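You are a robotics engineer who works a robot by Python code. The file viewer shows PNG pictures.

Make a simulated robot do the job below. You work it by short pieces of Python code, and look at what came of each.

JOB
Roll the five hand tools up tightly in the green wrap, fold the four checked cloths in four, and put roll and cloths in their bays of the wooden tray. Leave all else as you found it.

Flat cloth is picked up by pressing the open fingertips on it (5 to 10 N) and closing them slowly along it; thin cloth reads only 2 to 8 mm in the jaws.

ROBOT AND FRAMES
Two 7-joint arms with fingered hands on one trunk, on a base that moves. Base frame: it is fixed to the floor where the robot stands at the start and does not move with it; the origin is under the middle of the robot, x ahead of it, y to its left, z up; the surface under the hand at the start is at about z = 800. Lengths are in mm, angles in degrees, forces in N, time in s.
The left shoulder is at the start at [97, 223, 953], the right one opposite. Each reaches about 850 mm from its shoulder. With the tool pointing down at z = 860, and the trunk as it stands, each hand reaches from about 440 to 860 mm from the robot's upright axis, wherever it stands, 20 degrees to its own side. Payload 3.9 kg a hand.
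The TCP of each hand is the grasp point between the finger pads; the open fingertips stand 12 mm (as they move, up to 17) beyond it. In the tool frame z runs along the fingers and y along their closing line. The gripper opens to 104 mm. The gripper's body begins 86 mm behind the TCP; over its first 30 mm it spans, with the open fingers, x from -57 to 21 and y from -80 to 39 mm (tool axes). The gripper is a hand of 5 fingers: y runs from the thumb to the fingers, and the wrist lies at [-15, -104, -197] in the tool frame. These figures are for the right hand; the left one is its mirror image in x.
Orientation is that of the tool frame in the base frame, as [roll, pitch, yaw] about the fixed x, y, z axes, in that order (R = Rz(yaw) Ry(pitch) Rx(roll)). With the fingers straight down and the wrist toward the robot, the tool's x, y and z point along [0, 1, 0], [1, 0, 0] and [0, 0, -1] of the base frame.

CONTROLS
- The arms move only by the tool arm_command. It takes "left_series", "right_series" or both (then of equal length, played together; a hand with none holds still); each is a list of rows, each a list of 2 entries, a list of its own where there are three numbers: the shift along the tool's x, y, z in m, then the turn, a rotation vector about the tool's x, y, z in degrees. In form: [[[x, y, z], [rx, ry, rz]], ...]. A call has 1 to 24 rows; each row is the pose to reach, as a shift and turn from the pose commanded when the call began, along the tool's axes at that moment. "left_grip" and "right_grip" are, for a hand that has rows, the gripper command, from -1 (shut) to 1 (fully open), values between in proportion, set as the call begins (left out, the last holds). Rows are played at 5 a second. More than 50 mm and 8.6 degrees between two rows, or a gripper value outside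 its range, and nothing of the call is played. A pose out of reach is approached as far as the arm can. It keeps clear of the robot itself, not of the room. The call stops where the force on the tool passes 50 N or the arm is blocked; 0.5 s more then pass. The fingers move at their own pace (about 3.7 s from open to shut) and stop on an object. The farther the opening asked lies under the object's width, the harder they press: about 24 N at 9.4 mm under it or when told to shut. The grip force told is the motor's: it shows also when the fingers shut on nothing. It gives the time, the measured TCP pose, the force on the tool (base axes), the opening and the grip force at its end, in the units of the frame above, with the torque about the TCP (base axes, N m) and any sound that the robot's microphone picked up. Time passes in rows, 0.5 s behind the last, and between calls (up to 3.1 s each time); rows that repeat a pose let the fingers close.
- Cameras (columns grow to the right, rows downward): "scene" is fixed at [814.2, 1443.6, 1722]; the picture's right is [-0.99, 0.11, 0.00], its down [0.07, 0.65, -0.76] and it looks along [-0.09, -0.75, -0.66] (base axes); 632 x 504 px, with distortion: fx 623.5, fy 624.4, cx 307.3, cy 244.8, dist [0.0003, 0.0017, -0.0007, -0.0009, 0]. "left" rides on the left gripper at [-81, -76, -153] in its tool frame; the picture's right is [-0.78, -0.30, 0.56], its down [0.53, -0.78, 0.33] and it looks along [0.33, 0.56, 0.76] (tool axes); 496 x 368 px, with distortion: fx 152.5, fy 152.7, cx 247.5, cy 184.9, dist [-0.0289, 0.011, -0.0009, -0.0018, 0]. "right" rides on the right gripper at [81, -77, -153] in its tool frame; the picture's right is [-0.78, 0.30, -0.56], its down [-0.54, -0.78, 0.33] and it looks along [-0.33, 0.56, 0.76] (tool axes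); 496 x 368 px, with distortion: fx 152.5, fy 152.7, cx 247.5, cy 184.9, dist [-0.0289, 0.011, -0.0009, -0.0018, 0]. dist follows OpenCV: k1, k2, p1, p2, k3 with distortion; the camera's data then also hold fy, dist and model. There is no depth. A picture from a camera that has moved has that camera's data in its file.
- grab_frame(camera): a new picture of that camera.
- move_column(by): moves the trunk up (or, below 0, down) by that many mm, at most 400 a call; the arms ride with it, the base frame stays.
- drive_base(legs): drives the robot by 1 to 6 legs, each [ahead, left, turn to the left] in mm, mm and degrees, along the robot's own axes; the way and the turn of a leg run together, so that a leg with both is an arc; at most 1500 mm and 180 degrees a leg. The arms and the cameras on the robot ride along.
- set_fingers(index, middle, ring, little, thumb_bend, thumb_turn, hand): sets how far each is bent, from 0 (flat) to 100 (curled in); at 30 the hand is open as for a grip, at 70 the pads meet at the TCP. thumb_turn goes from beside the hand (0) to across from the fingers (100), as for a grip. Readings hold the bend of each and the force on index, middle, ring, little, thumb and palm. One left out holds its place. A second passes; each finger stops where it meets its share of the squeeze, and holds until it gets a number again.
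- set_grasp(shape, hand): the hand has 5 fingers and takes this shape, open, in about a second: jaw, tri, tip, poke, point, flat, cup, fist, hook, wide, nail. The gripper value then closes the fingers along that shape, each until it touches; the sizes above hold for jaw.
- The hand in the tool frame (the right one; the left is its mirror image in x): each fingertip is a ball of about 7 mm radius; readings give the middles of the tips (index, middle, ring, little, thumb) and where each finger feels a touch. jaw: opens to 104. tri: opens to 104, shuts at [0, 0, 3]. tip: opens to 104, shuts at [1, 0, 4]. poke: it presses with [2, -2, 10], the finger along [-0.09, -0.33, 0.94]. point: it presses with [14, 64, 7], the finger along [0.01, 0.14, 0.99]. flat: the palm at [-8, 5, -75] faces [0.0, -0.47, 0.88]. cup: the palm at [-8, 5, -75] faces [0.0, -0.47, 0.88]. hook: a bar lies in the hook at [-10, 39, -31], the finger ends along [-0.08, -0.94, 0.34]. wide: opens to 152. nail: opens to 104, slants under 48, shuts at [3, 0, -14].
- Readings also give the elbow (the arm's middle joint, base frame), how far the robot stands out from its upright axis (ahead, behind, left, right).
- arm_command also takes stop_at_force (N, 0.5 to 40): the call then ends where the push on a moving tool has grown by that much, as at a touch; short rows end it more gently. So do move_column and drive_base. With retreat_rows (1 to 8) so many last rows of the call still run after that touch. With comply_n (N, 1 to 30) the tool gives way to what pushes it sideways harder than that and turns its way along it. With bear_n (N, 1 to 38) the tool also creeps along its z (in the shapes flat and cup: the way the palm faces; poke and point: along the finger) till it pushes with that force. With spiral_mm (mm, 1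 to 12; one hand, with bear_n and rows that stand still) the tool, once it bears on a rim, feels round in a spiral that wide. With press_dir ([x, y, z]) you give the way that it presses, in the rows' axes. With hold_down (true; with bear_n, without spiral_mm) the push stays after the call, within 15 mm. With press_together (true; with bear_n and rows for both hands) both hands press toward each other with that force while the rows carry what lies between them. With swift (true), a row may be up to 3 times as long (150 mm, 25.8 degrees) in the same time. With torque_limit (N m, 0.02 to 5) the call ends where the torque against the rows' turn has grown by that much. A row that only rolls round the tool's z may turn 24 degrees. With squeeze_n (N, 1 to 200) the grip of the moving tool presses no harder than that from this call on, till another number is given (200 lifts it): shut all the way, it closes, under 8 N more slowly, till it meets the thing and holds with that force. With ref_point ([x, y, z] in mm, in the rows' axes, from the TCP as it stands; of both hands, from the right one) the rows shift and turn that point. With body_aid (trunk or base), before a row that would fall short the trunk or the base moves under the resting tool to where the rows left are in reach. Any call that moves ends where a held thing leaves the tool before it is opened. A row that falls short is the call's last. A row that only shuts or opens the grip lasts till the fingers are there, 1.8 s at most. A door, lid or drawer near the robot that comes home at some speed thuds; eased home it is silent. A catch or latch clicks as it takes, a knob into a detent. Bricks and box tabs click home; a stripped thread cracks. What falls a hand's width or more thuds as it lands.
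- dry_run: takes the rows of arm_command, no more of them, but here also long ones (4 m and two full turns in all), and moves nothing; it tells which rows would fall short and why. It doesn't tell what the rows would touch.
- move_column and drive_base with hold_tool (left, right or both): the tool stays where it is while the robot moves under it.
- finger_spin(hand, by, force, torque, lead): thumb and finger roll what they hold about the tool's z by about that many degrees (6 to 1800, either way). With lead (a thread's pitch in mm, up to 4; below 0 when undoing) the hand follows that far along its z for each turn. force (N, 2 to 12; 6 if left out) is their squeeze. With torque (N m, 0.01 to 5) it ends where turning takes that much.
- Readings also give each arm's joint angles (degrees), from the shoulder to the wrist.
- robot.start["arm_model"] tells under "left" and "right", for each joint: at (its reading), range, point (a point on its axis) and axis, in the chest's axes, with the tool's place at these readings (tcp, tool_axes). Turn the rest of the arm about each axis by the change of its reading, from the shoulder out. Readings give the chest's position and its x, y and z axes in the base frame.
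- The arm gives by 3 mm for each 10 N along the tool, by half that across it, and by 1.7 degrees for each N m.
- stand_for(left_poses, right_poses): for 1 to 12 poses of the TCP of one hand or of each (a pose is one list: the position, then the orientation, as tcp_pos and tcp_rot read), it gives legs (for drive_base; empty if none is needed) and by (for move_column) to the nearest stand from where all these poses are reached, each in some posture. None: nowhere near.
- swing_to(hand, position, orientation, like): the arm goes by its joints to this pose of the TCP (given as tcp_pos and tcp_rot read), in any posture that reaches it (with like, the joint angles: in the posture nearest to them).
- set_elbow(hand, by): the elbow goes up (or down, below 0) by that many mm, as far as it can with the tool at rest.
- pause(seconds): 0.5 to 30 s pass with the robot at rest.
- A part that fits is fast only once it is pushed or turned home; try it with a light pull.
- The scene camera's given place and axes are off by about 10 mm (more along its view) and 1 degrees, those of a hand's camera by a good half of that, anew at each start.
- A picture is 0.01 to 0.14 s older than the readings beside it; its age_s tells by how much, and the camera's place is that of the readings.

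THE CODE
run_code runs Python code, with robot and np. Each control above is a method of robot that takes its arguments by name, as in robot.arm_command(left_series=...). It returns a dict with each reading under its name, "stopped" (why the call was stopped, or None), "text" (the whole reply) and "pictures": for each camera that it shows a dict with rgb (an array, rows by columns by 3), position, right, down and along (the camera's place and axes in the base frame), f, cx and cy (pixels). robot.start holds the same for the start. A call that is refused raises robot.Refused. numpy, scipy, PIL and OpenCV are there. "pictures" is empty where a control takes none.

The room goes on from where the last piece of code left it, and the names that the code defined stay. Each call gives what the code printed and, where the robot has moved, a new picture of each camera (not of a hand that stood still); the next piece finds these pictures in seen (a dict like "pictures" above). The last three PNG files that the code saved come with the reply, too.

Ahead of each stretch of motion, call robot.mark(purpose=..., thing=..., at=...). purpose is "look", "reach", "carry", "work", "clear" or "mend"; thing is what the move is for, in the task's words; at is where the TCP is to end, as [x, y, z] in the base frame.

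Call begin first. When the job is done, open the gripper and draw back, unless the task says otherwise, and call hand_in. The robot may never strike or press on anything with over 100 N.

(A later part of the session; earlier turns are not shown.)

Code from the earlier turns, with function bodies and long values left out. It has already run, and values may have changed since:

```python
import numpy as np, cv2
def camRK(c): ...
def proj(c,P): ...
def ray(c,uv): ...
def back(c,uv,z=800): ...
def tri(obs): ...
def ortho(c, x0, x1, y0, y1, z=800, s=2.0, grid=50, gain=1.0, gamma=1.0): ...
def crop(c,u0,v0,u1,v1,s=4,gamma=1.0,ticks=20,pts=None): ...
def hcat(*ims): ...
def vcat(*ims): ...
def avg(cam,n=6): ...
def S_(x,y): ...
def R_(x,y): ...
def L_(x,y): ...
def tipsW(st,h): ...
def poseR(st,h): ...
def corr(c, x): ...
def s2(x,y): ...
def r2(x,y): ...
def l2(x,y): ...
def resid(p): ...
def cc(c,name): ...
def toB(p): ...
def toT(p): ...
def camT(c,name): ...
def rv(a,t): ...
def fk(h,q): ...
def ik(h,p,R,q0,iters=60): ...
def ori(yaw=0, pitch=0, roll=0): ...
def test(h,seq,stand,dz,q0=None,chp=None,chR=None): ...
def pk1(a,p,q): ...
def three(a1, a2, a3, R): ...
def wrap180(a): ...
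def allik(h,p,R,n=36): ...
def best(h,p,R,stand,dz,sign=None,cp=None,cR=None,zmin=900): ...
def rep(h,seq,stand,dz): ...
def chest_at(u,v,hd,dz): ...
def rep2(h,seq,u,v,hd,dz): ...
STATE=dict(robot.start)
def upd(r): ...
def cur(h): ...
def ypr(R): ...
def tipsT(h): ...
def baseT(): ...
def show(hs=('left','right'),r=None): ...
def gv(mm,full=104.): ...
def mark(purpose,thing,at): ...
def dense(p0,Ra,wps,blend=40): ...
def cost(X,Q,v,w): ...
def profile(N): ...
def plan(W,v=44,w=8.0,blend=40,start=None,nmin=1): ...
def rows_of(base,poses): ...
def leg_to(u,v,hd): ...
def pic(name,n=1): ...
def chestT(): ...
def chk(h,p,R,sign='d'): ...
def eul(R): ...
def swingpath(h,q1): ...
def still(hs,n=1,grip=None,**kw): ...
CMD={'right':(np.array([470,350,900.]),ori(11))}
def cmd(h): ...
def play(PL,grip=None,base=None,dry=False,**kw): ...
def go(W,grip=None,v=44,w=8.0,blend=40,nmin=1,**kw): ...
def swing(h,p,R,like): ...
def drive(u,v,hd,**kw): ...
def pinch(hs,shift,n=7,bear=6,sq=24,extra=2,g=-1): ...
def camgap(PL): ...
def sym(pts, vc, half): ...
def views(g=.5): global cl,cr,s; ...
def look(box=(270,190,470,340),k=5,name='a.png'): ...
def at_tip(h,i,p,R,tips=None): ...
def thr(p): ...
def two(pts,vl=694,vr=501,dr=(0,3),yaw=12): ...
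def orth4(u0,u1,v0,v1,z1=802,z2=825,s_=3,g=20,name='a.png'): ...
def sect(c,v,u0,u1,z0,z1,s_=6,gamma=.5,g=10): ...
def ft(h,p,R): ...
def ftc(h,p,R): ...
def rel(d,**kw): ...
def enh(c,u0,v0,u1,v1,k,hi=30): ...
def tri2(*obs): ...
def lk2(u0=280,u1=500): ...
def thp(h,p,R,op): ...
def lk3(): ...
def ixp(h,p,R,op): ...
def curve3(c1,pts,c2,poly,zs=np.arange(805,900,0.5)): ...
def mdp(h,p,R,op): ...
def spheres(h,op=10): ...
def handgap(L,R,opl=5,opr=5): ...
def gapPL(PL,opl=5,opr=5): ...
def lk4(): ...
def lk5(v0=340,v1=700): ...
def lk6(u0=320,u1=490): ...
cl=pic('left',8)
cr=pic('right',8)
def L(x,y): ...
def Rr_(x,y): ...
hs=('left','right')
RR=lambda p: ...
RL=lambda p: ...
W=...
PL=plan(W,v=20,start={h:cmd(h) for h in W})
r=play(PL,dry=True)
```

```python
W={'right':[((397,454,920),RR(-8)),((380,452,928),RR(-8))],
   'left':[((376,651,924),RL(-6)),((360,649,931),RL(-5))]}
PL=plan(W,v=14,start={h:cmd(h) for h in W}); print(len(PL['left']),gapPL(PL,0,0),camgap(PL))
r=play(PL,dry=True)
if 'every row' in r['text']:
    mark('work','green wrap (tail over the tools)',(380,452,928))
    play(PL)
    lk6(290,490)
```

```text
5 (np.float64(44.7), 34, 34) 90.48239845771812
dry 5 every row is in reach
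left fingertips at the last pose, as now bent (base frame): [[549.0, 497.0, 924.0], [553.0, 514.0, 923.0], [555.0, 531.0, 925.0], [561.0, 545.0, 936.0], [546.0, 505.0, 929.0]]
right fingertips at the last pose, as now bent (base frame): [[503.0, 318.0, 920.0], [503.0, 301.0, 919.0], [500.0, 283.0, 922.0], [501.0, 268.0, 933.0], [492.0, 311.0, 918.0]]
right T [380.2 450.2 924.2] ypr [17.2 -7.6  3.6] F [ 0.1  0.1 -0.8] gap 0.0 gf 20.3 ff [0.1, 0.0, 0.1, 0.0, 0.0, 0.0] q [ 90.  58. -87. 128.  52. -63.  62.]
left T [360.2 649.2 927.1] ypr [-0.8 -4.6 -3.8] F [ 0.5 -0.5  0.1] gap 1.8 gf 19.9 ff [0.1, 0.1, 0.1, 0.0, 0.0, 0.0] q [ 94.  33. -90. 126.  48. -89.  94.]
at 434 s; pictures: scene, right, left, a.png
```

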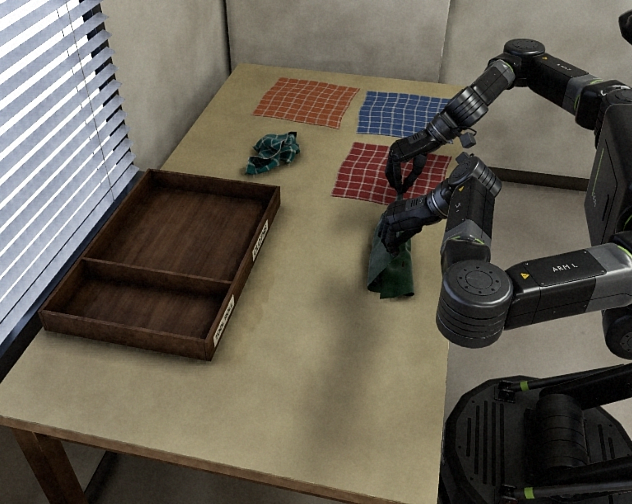

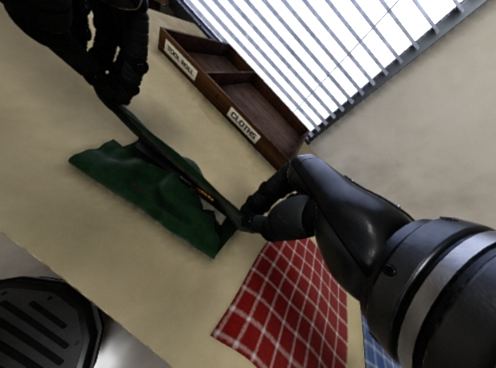

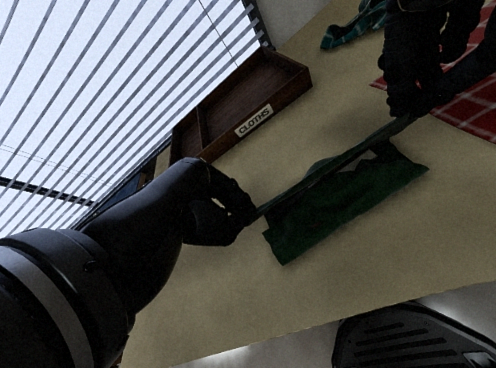

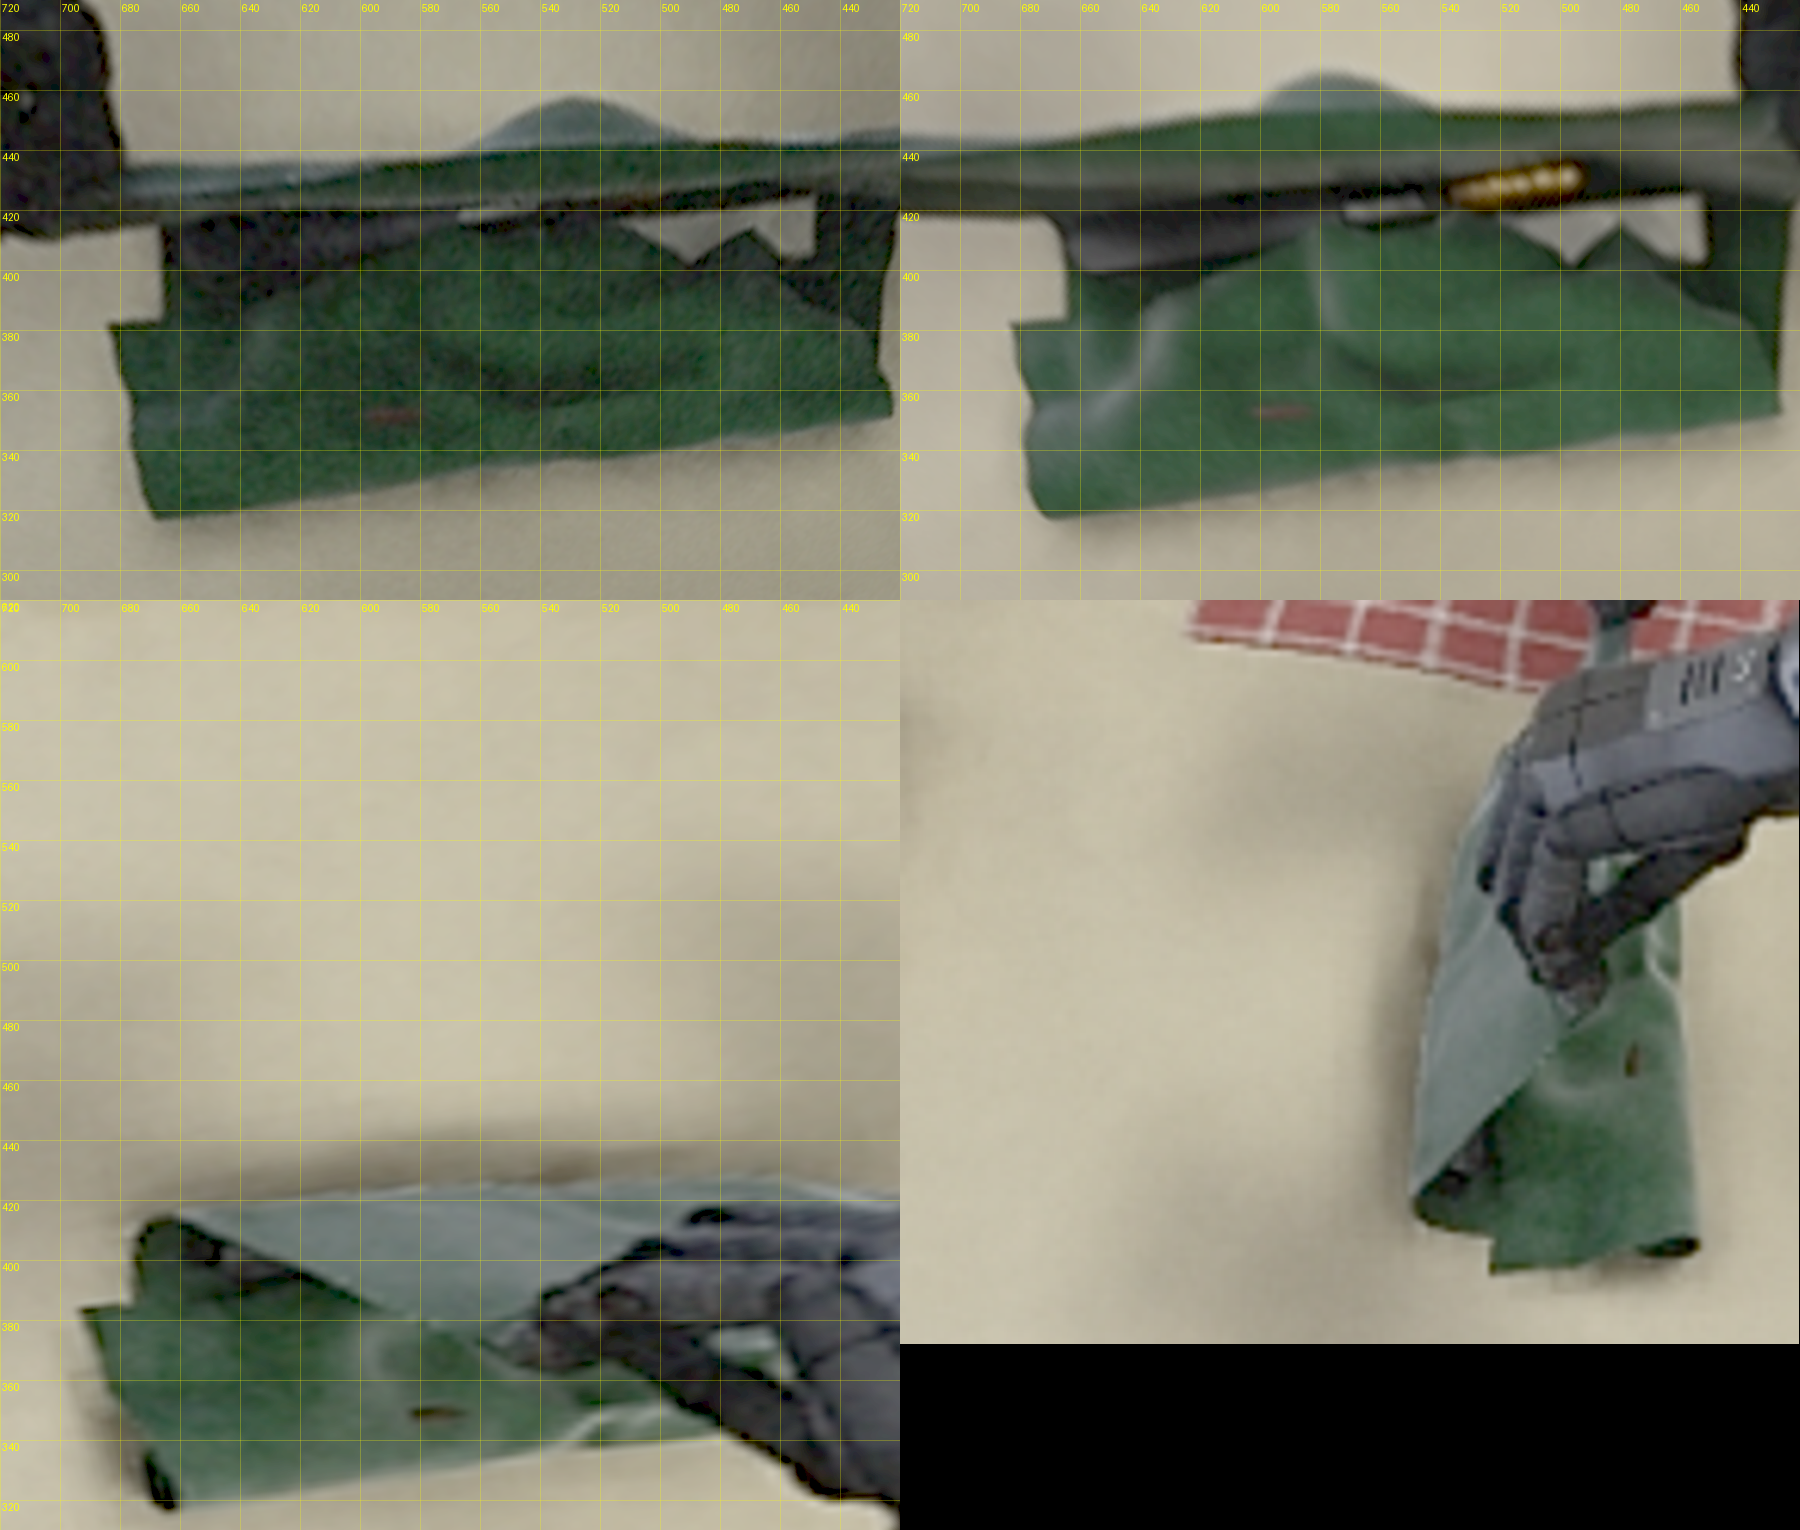

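```python
W={'right':[((408,454,940),RR(-6)),((414,455,958),RR(-4))],
   'left':[((388,651,945),RL(-4)),((394,652,964),RL(-2))]}
PL=plan(W,v=14,start={h:cmd(h) for h in W}); print(len(PL['left']),gapPL(PL,0,0),camgap(PL))
mark('work','green wrap (tail over the tools)',(414,455,958))
play(PL)
lk6(290,490)
```

```text
5 (np.float64(41.4), 34, 34) 87.40759742744821
right T [414.5 453.8 953.3] ypr [17.1 -3.9  3.7] F [-0.3  0.1 -0.5] gap 0.0 gf 19.8 ff [0.1, 0.0, 0.1, 0.1, 0.1, 0.0] q [ 96.  53. -86. 118.  63. -65.  55.]
left T [394.8 652.2 959.4] ypr [-0.8 -1.9 -3.7] F [ 0.1 -0.7 -0.1] gap 1.8 gf 19.6 ff [0.0, 0.0, 0.0, 0.0, 0.1, 0.1] q [ 98.  32. -86. 117.  56. -86.  85.]
at 436 s; pictures: scene, right, left, a.png
```

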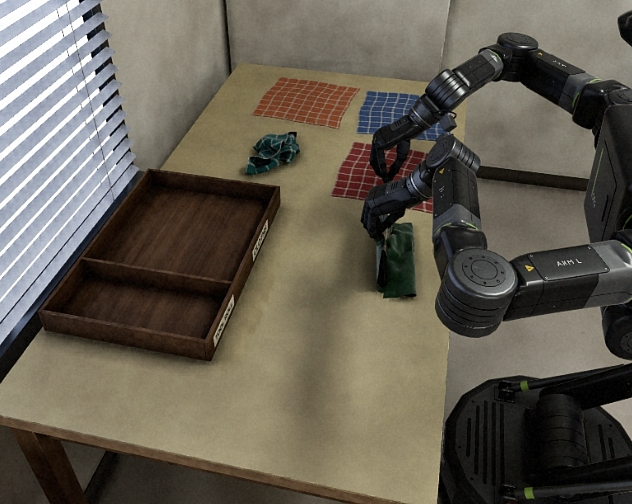

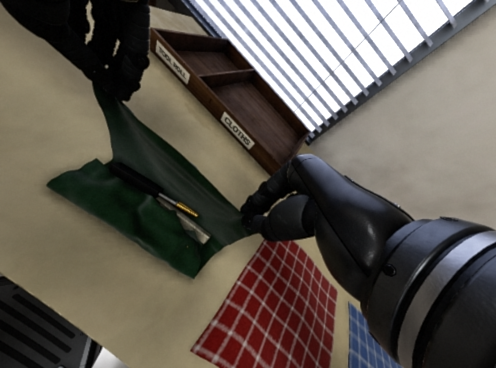

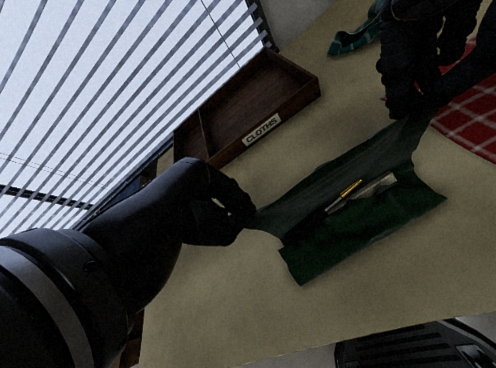

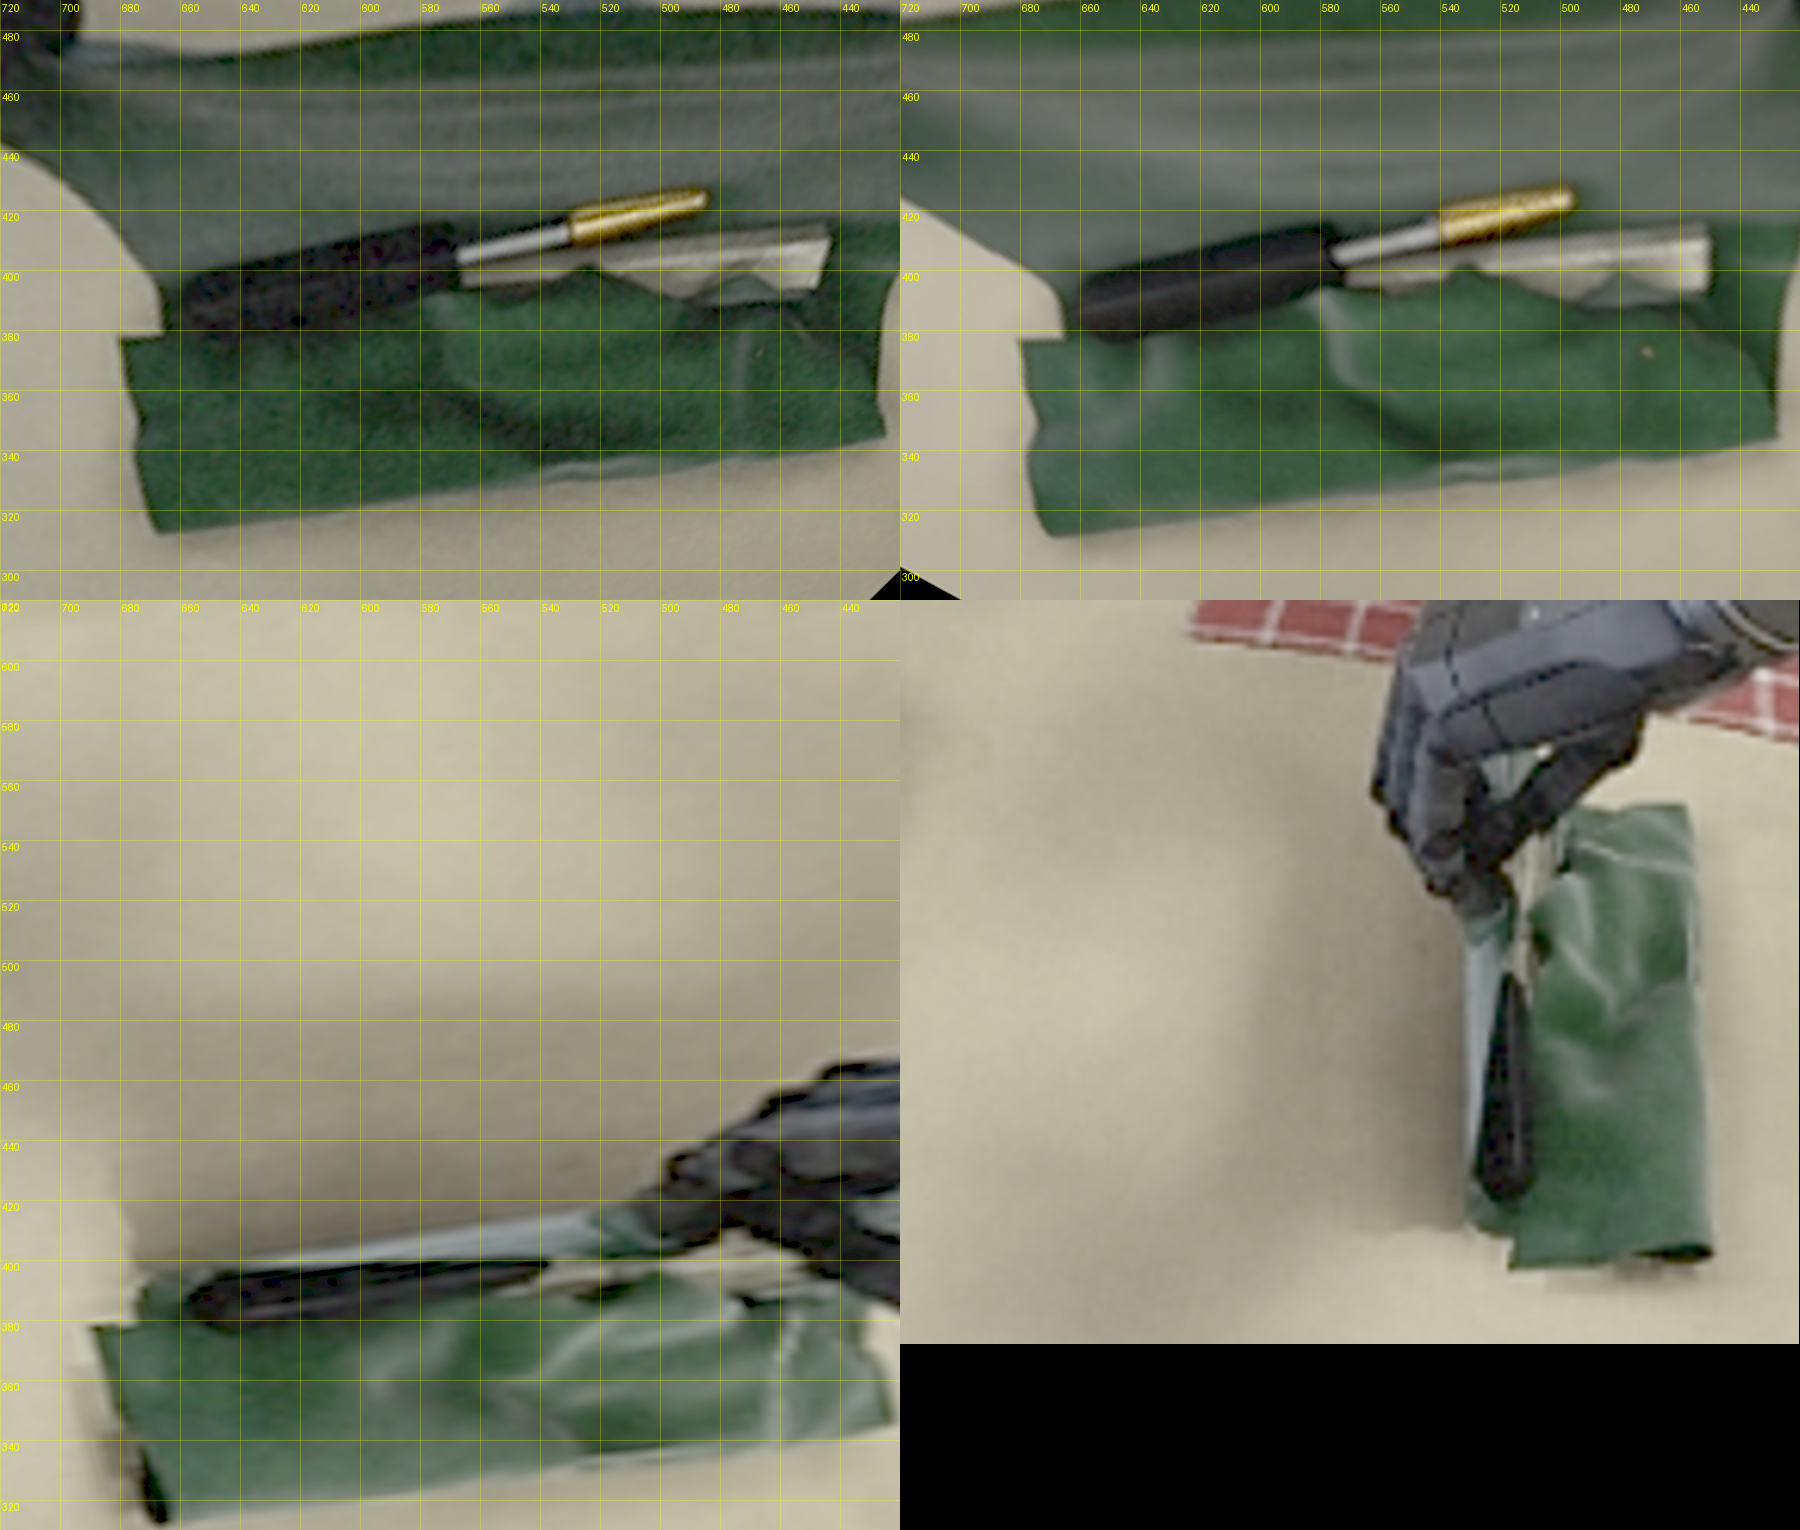

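```python
W={'right':[((408,455,968),RR(-4)),((398,454,970),RR(-4))],
   'left':[((388,652,982),RL(-2)),((376,651,986),RL(-2))]}
PL=plan(W,v=12,start={h:cmd(h) for h in W}); print(len(PL['left']),gapPL(PL,0,0),camgap(PL))
mark('work','green wrap (tail over the tools)',(398,454,970))
play(PL)
lk6(280,480)
```

```text
4 (np.float64(41.7), 34, 34) 87.64701214731893
right T [398.3 452.2 965.8] ypr [17.1 -3.5  3.9] F [ 0.1  0.4 -0.4] gap 0.0 gf 20.3 ff [0.1, 0.0, 0.0, 0.0, 0.0, 0.0] q [ 98.  54. -85. 120.  65. -67.  56.]
left T [377.3 650.9 981.2] ypr [-0.8 -1.4 -3.8] F [ 0.3 -0.6 -0.3] gap 1.8 gf 20.0 ff [0.0, 0.0, 0.0, 0.1, 0.0, 0.1] q [101.  32. -84. 119.  60. -89.  86.]
at 437 s; pictures: scene, right, left, a.png
```

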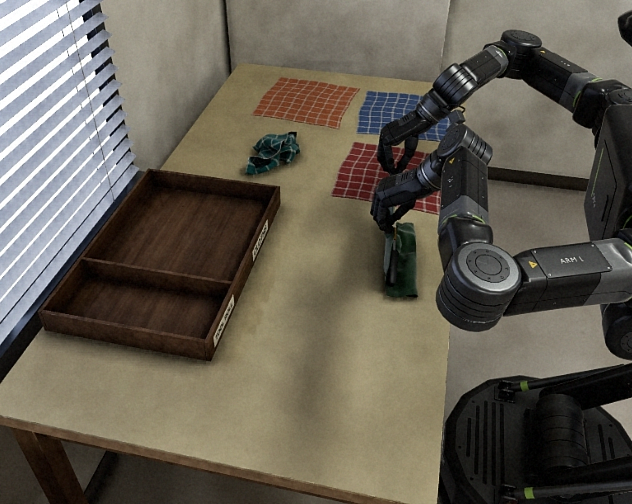

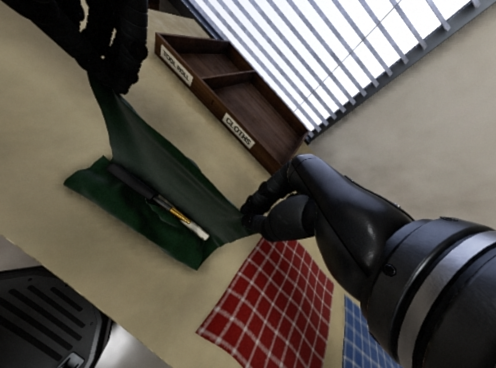

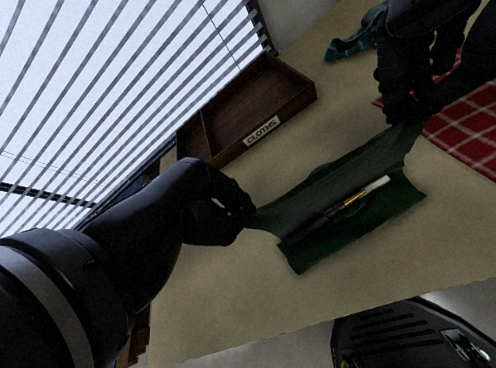

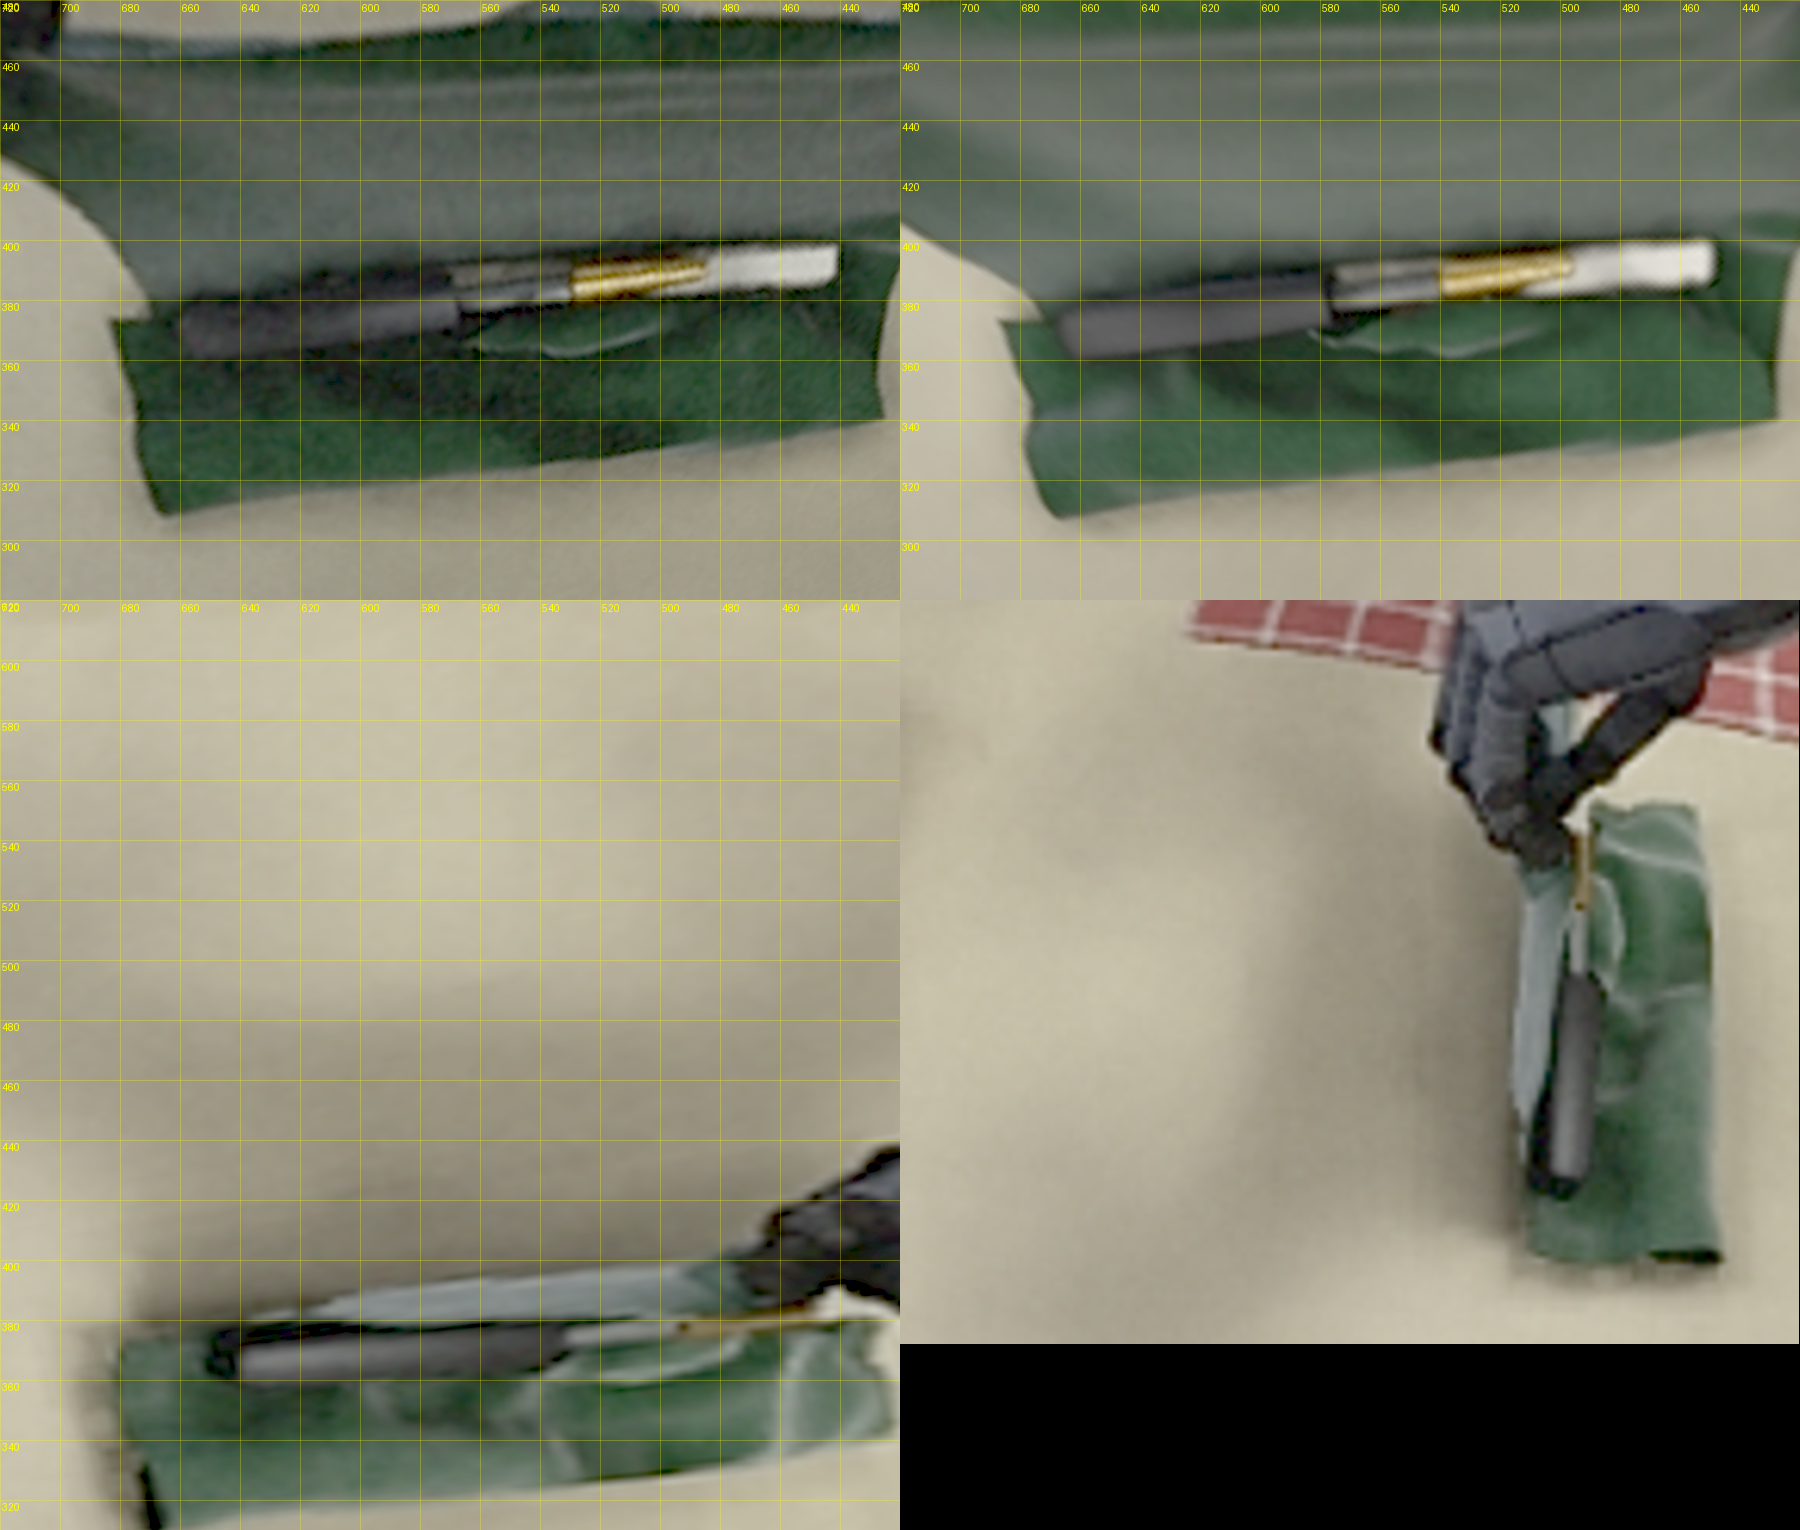

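```python
def arc(piv,L,v0,angs,dv=0.1):
    return [np.array([piv[0]-L*np.cos(np.radians(a)),v0-dv*L*np.cos(np.radians(a)),piv[1]+L*np.sin(np.radians(a))]) for a in angs]
angs=[70,50,30,12,-2]
pl_=arc((372,834),146,651,angs); pr_=arc((392,832),133,453,angs)
print(np.round(pl_),np.round(pr_))
for pit in (0,12,25):
    W={'left':[(p,ori(-6,pit*(i+1)/5,-4)) for i,p in enumerate(pl_)],'right':[(p,ori(17,pit*(i+1)/5,4)) for i,p in enumerate(pr_)]}
    PL=plan(W,v=25,start={h:cmd(h) for h in W}); r=play(PL,dry=True)
```

```text
[[322. 646. 971.]
 [278. 642. 946.]
 [246. 638. 907.]
 [229. 637. 864.]
 [226. 636. 829.]] [[347. 448. 957.]
 [307. 444. 934.]
 [277. 441. 898.]
 [262. 440. 860.]
 [259. 440. 827.]]
dry 11 every row is in reach
left fingertips at the last pose, as now bent (base frame): [[415.0, 526.0, 822.0], [422.0, 543.0, 821.0], [425.0, 559.0, 823.0], [434.0, 573.0, 834.0], [415.0, 534.0, 827.0]]
right fingertips at the last pose, as now bent (base frame): [[384.0, 343.0, 820.0], [383.0, 326.0, 819.0], [380.0, 309.0, 822.0], [383.0, 293.0, 833.0], [372.0, 336.0, 819.0]]
dry 11 every row is in reach
left fingertips at the last pose, as now bent (base frame): [[414.0, 526.0, 820.0], [421.0, 543.0, 820.0], [425.0, 559.0, 823.0], [435.0, 572.0, 833.0], [415.0, 534.0, 827.0]]
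right fingertips at the last pose, as now bent (base frame): [[383.0, 343.0, 820.0], [382.0, 326.0, 818.0], [380.0, 309.0, 822.0], [385.0, 293.0, 832.0], [372.0, 336.0, 821.0]]
dry 11 every row is in reach
left fingertips at the last pose, as now bent (base frame): [[413.0, 527.0, 819.0], [420.0, 544.0, 819.0], [424.0, 559.0, 822.0], [437.0, 571.0, 831.0], [415.0, 534.0, 826.0]]
right fingertips at the last pose, as now bent (base frame): [[382.0, 343.0, 819.0], [381.0, 326.0, 818.0], [379.0, 309.0, 822.0], [386.0, 293.0, 831.0], [372.0, 336.0, 824.0]]
at 437 s; pictures: scene
```

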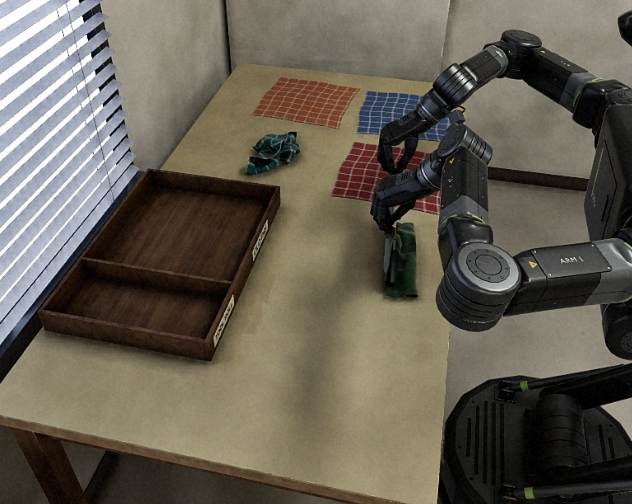

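```python
angs=[70,50,30,12,-3]
pl_=[arc((372,834),146-2*(i+1),651,[a],dv=0.1)[0] for i,a in enumerate(angs)]
pr_=[arc((392,832),134-2*(i+1),453,[a],dv=0.1)[0] for i,a in enumerate(angs)]
W={'left':[(p,ori(-3-1.4*(i+1),6*(i+1)/5,-4)) for i,p in enumerate(pl_)],'right':[(p,ori(17,6*(i+1)/5,4)) for i,p in enumerate(pr_)]}
PL=plan(W,v=24,start={h:cmd(h) for h in W}); r=play(PL,dry=True); print(gapPL(PL,0,0),np.round(pl_[-1]),np.round(pr_[-1]))
if 'every row' in r['text']:
    mark('work','green wrap (tail over the tools)',pr_[-1])
    play(PL)
    lk6(220,440)
    hcat(crop(cl,130,40,400,260,s=3.4,gamma=.42,ticks=0),crop(cr,96,40,366,260,s=3.4,gamma=.45,ticks=0)).save('b.png')
```

```text
dry 12 every row is in reach
left fingertips at the last pose, as now bent (base frame): [[424.0, 524.0, 819.0], [432.0, 540.0, 819.0], [437.0, 556.0, 821.0], [447.0, 568.0, 832.0], [425.0, 532.0, 825.0]]
right fingertips at the last pose, as now bent (base frame): [[392.0, 341.0, 818.0], [392.0, 324.0, 817.0], [389.0, 307.0, 820.0], [393.0, 291.0, 830.0], [381.0, 334.0, 819.0]]
(np.float64(43.0), 34, 34) [236. 637. 827.] [268. 441. 826.]
left T [236.2 637.6 823.7] ypr [-9.9  6.4 -4. ] F [ 0.7 -0.9  0.2] gap 1.8 gf 20.3 ff [0.0, 0.0, 0.0, 0.0, 0.0, 0.1] q [  85.   31. -101.  137.   41.  -87.  102.]
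right T [267.8 438.8 822.6] ypr [17.   6.2  4. ] F [-0.2  0.3  0. ] gap 0.0 gf 20.0 ff [0.1, 0.0, 0.1, 0.0, 0.1, 0.1] q [ 83.  61. -97. 138.  45. -66.  71.]
at 440 s; pictures: scene, right, left, a.png, b.png
```

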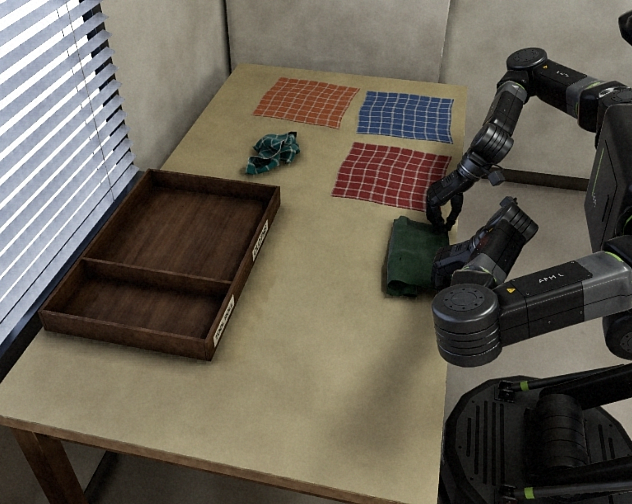

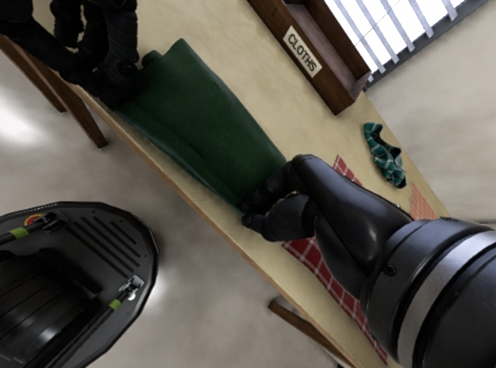

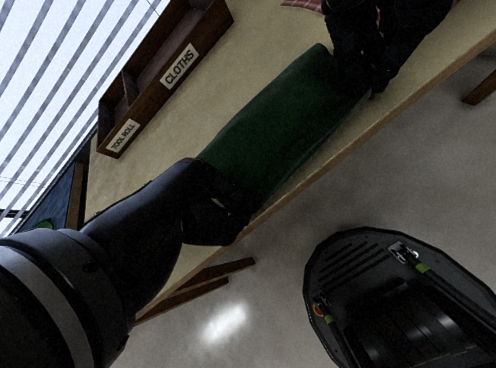

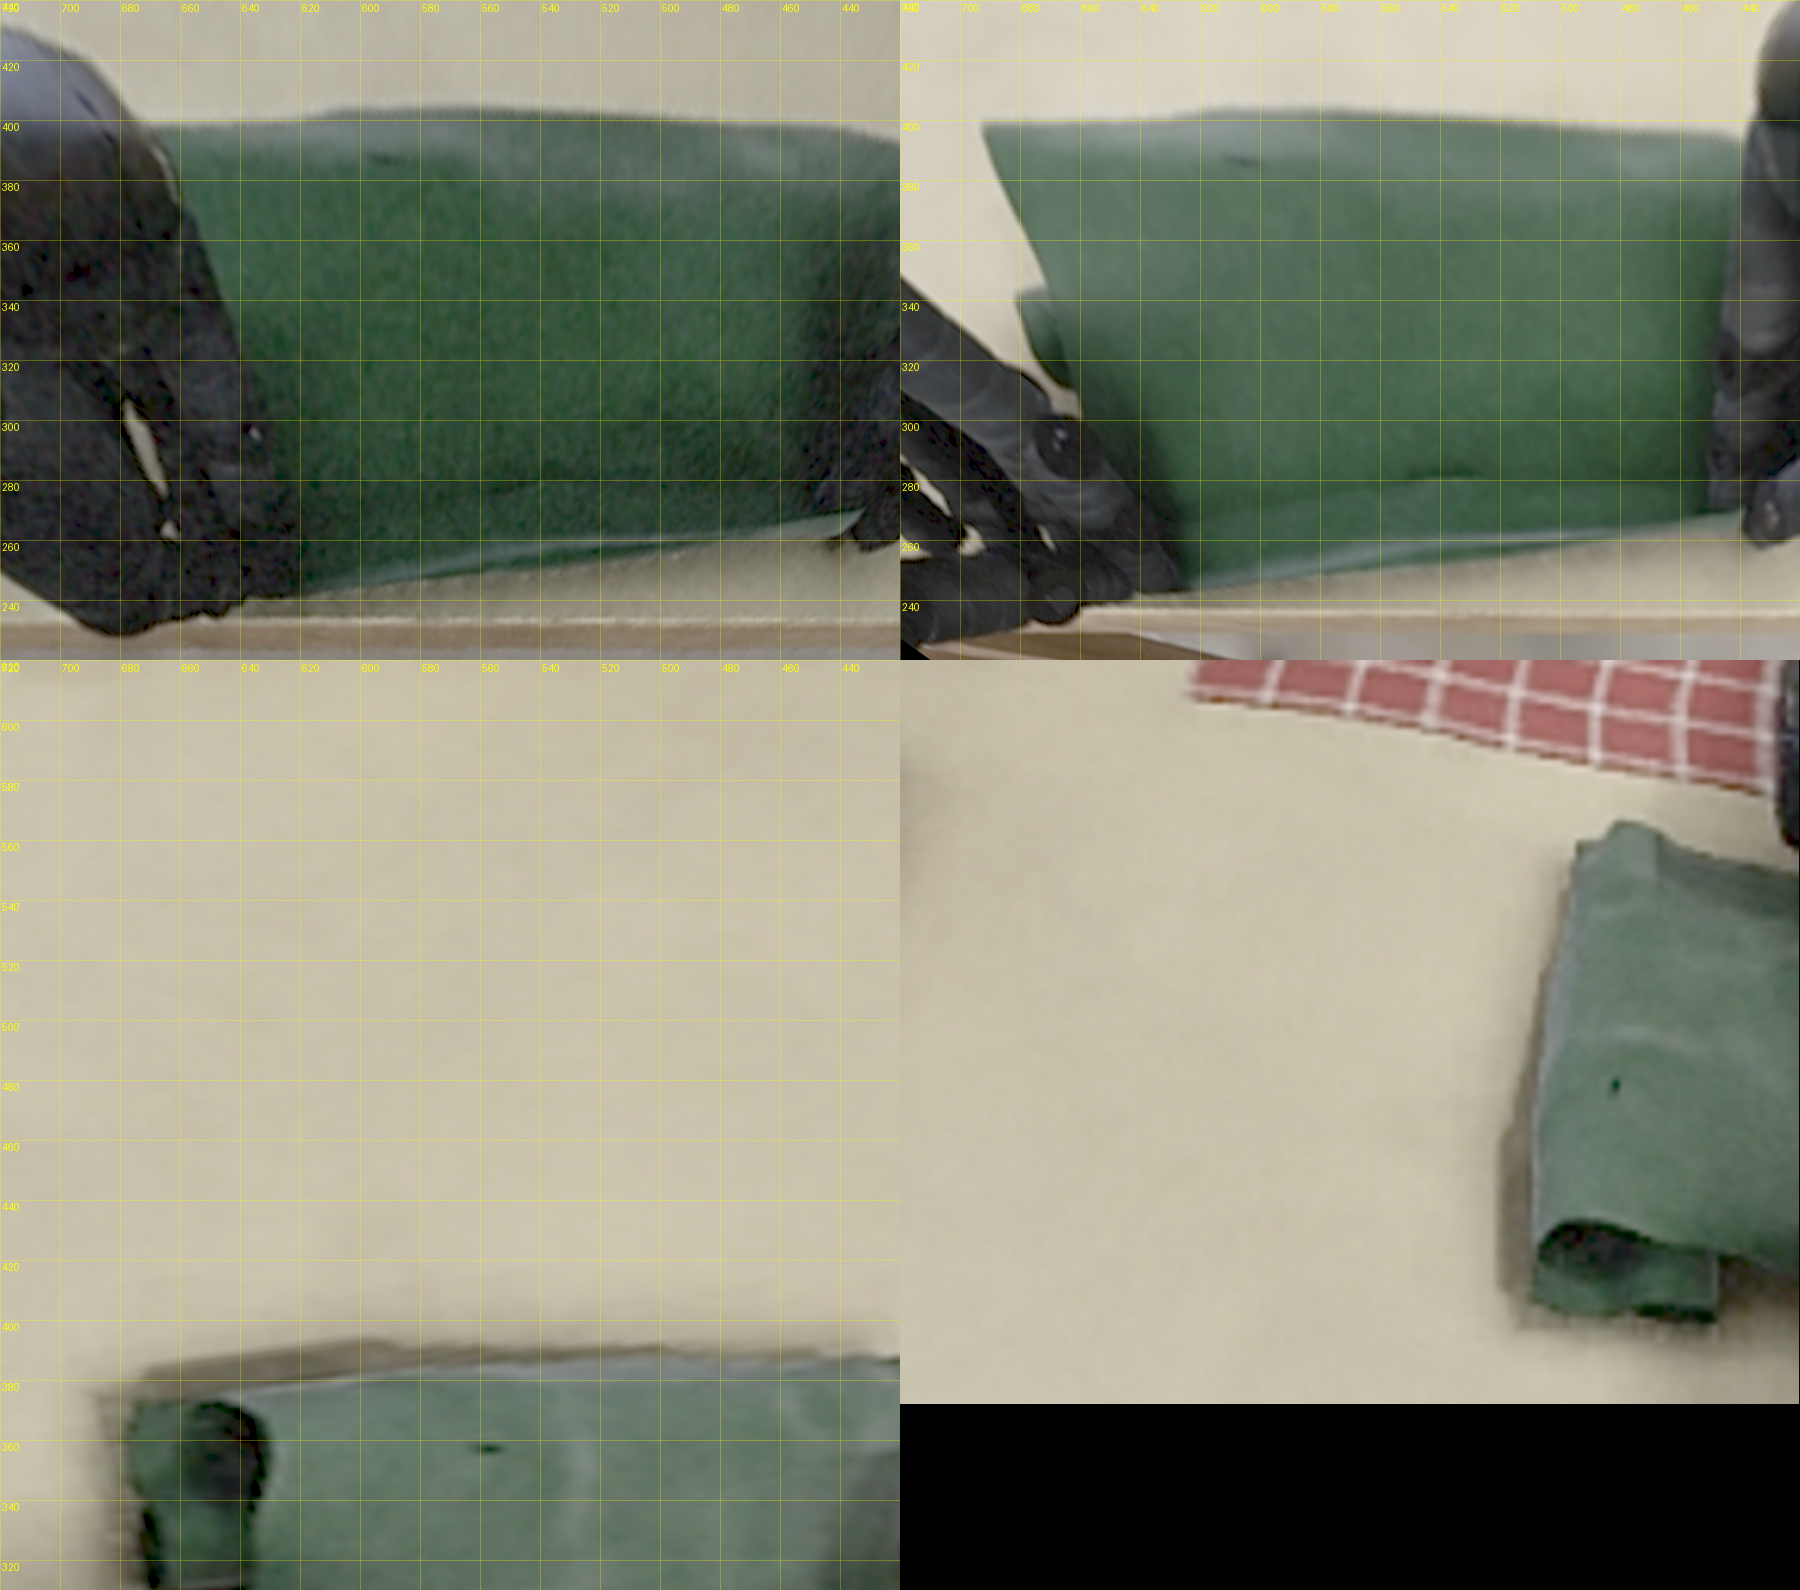

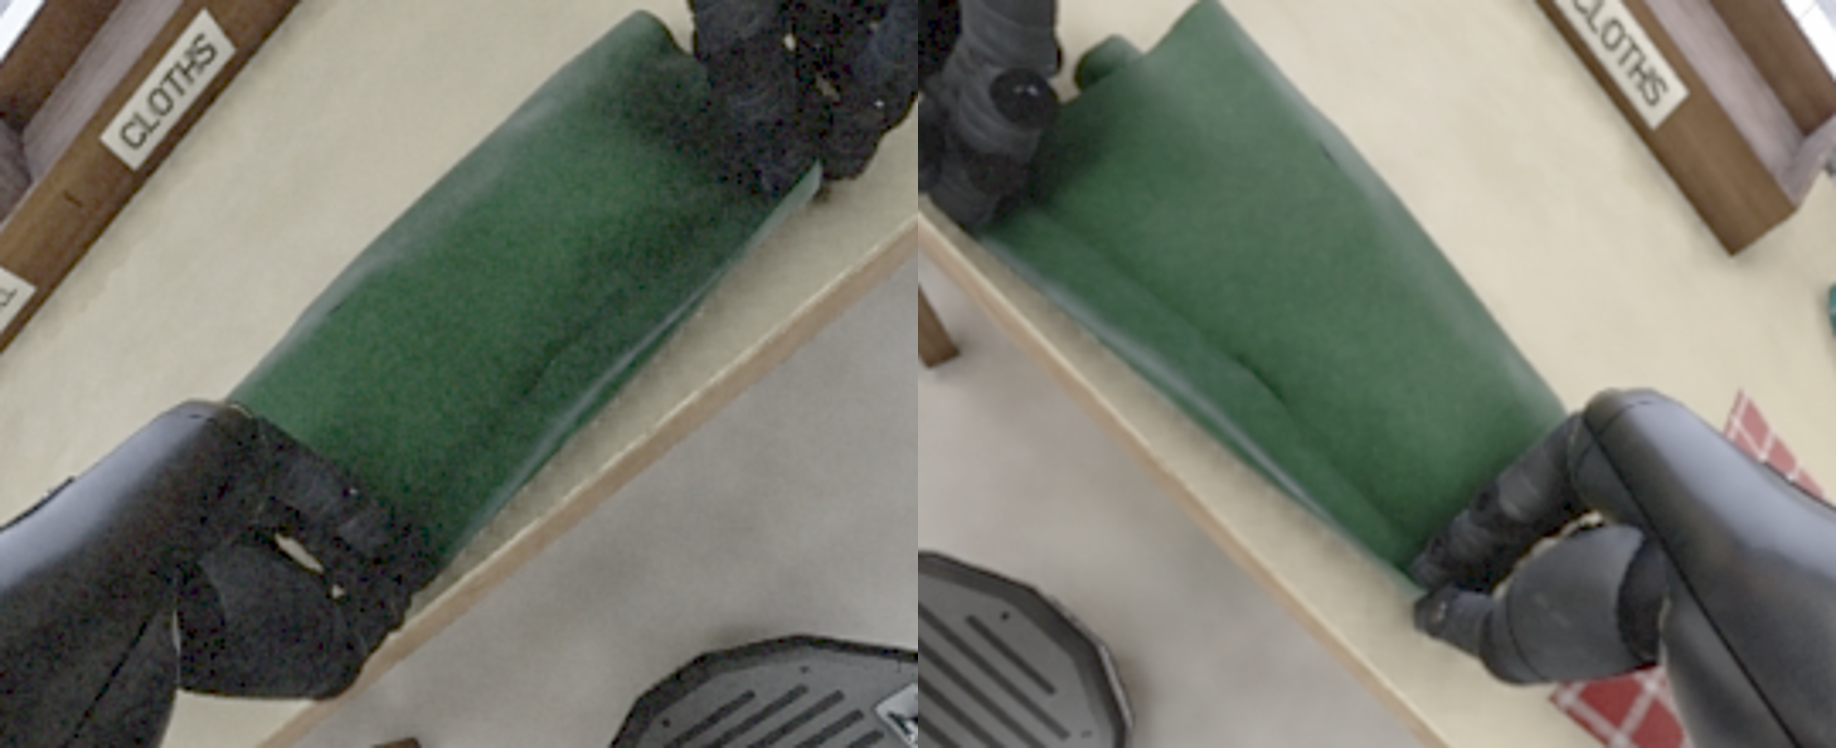

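```python
Rr=ori(30,10,5)
pR,_=ixp('right',(364,515,862),Rr,20); print(pR)
p0,R0_=cmd('right')
pre=[(p0+np.array([0,0,1.]),R0_),(p0+np.array([-1,0,6.]),R0_)]
P2=plan({'right':[((285,455,872),ori(22,8,4)),(pR+np.array([-12,-4,10]),Rr),(pR,Rr)]},v=40,start={'right':pre[-1]})
PL={'right':pre+P2['right']}
print(len(PL['right']),gapPL(PL,0,20))
mark('reach','green wrap (top of the roll)',pR-np.array([0,0,18]))
play(PL,grip={'right':gv(20)})
lk6(220,440)
hcat(crop(cl,130,20,400,260,s=3.4,gamma=.42,ticks=0),crop(cr,40,80,310,320,s=3.4,gamma=.45,ticks=0)).save('b.png')
```

```text
[353.1 501.5 868.2]
7 (np.float64(46.0), 34, 34)
right T [352.3 500.1 864.4] ypr [30.1 10.4  5.1] F [-0.2 -0.5  0.4] gap 21.3 gf 0.1 ff [0.0, 0.1, 0.0, 0.0, 0.1, 0.0] q [ 90.  45. -91. 116.  69. -65.  47.]
at 442 s; pictures: scene, right, a.png, b.png
```

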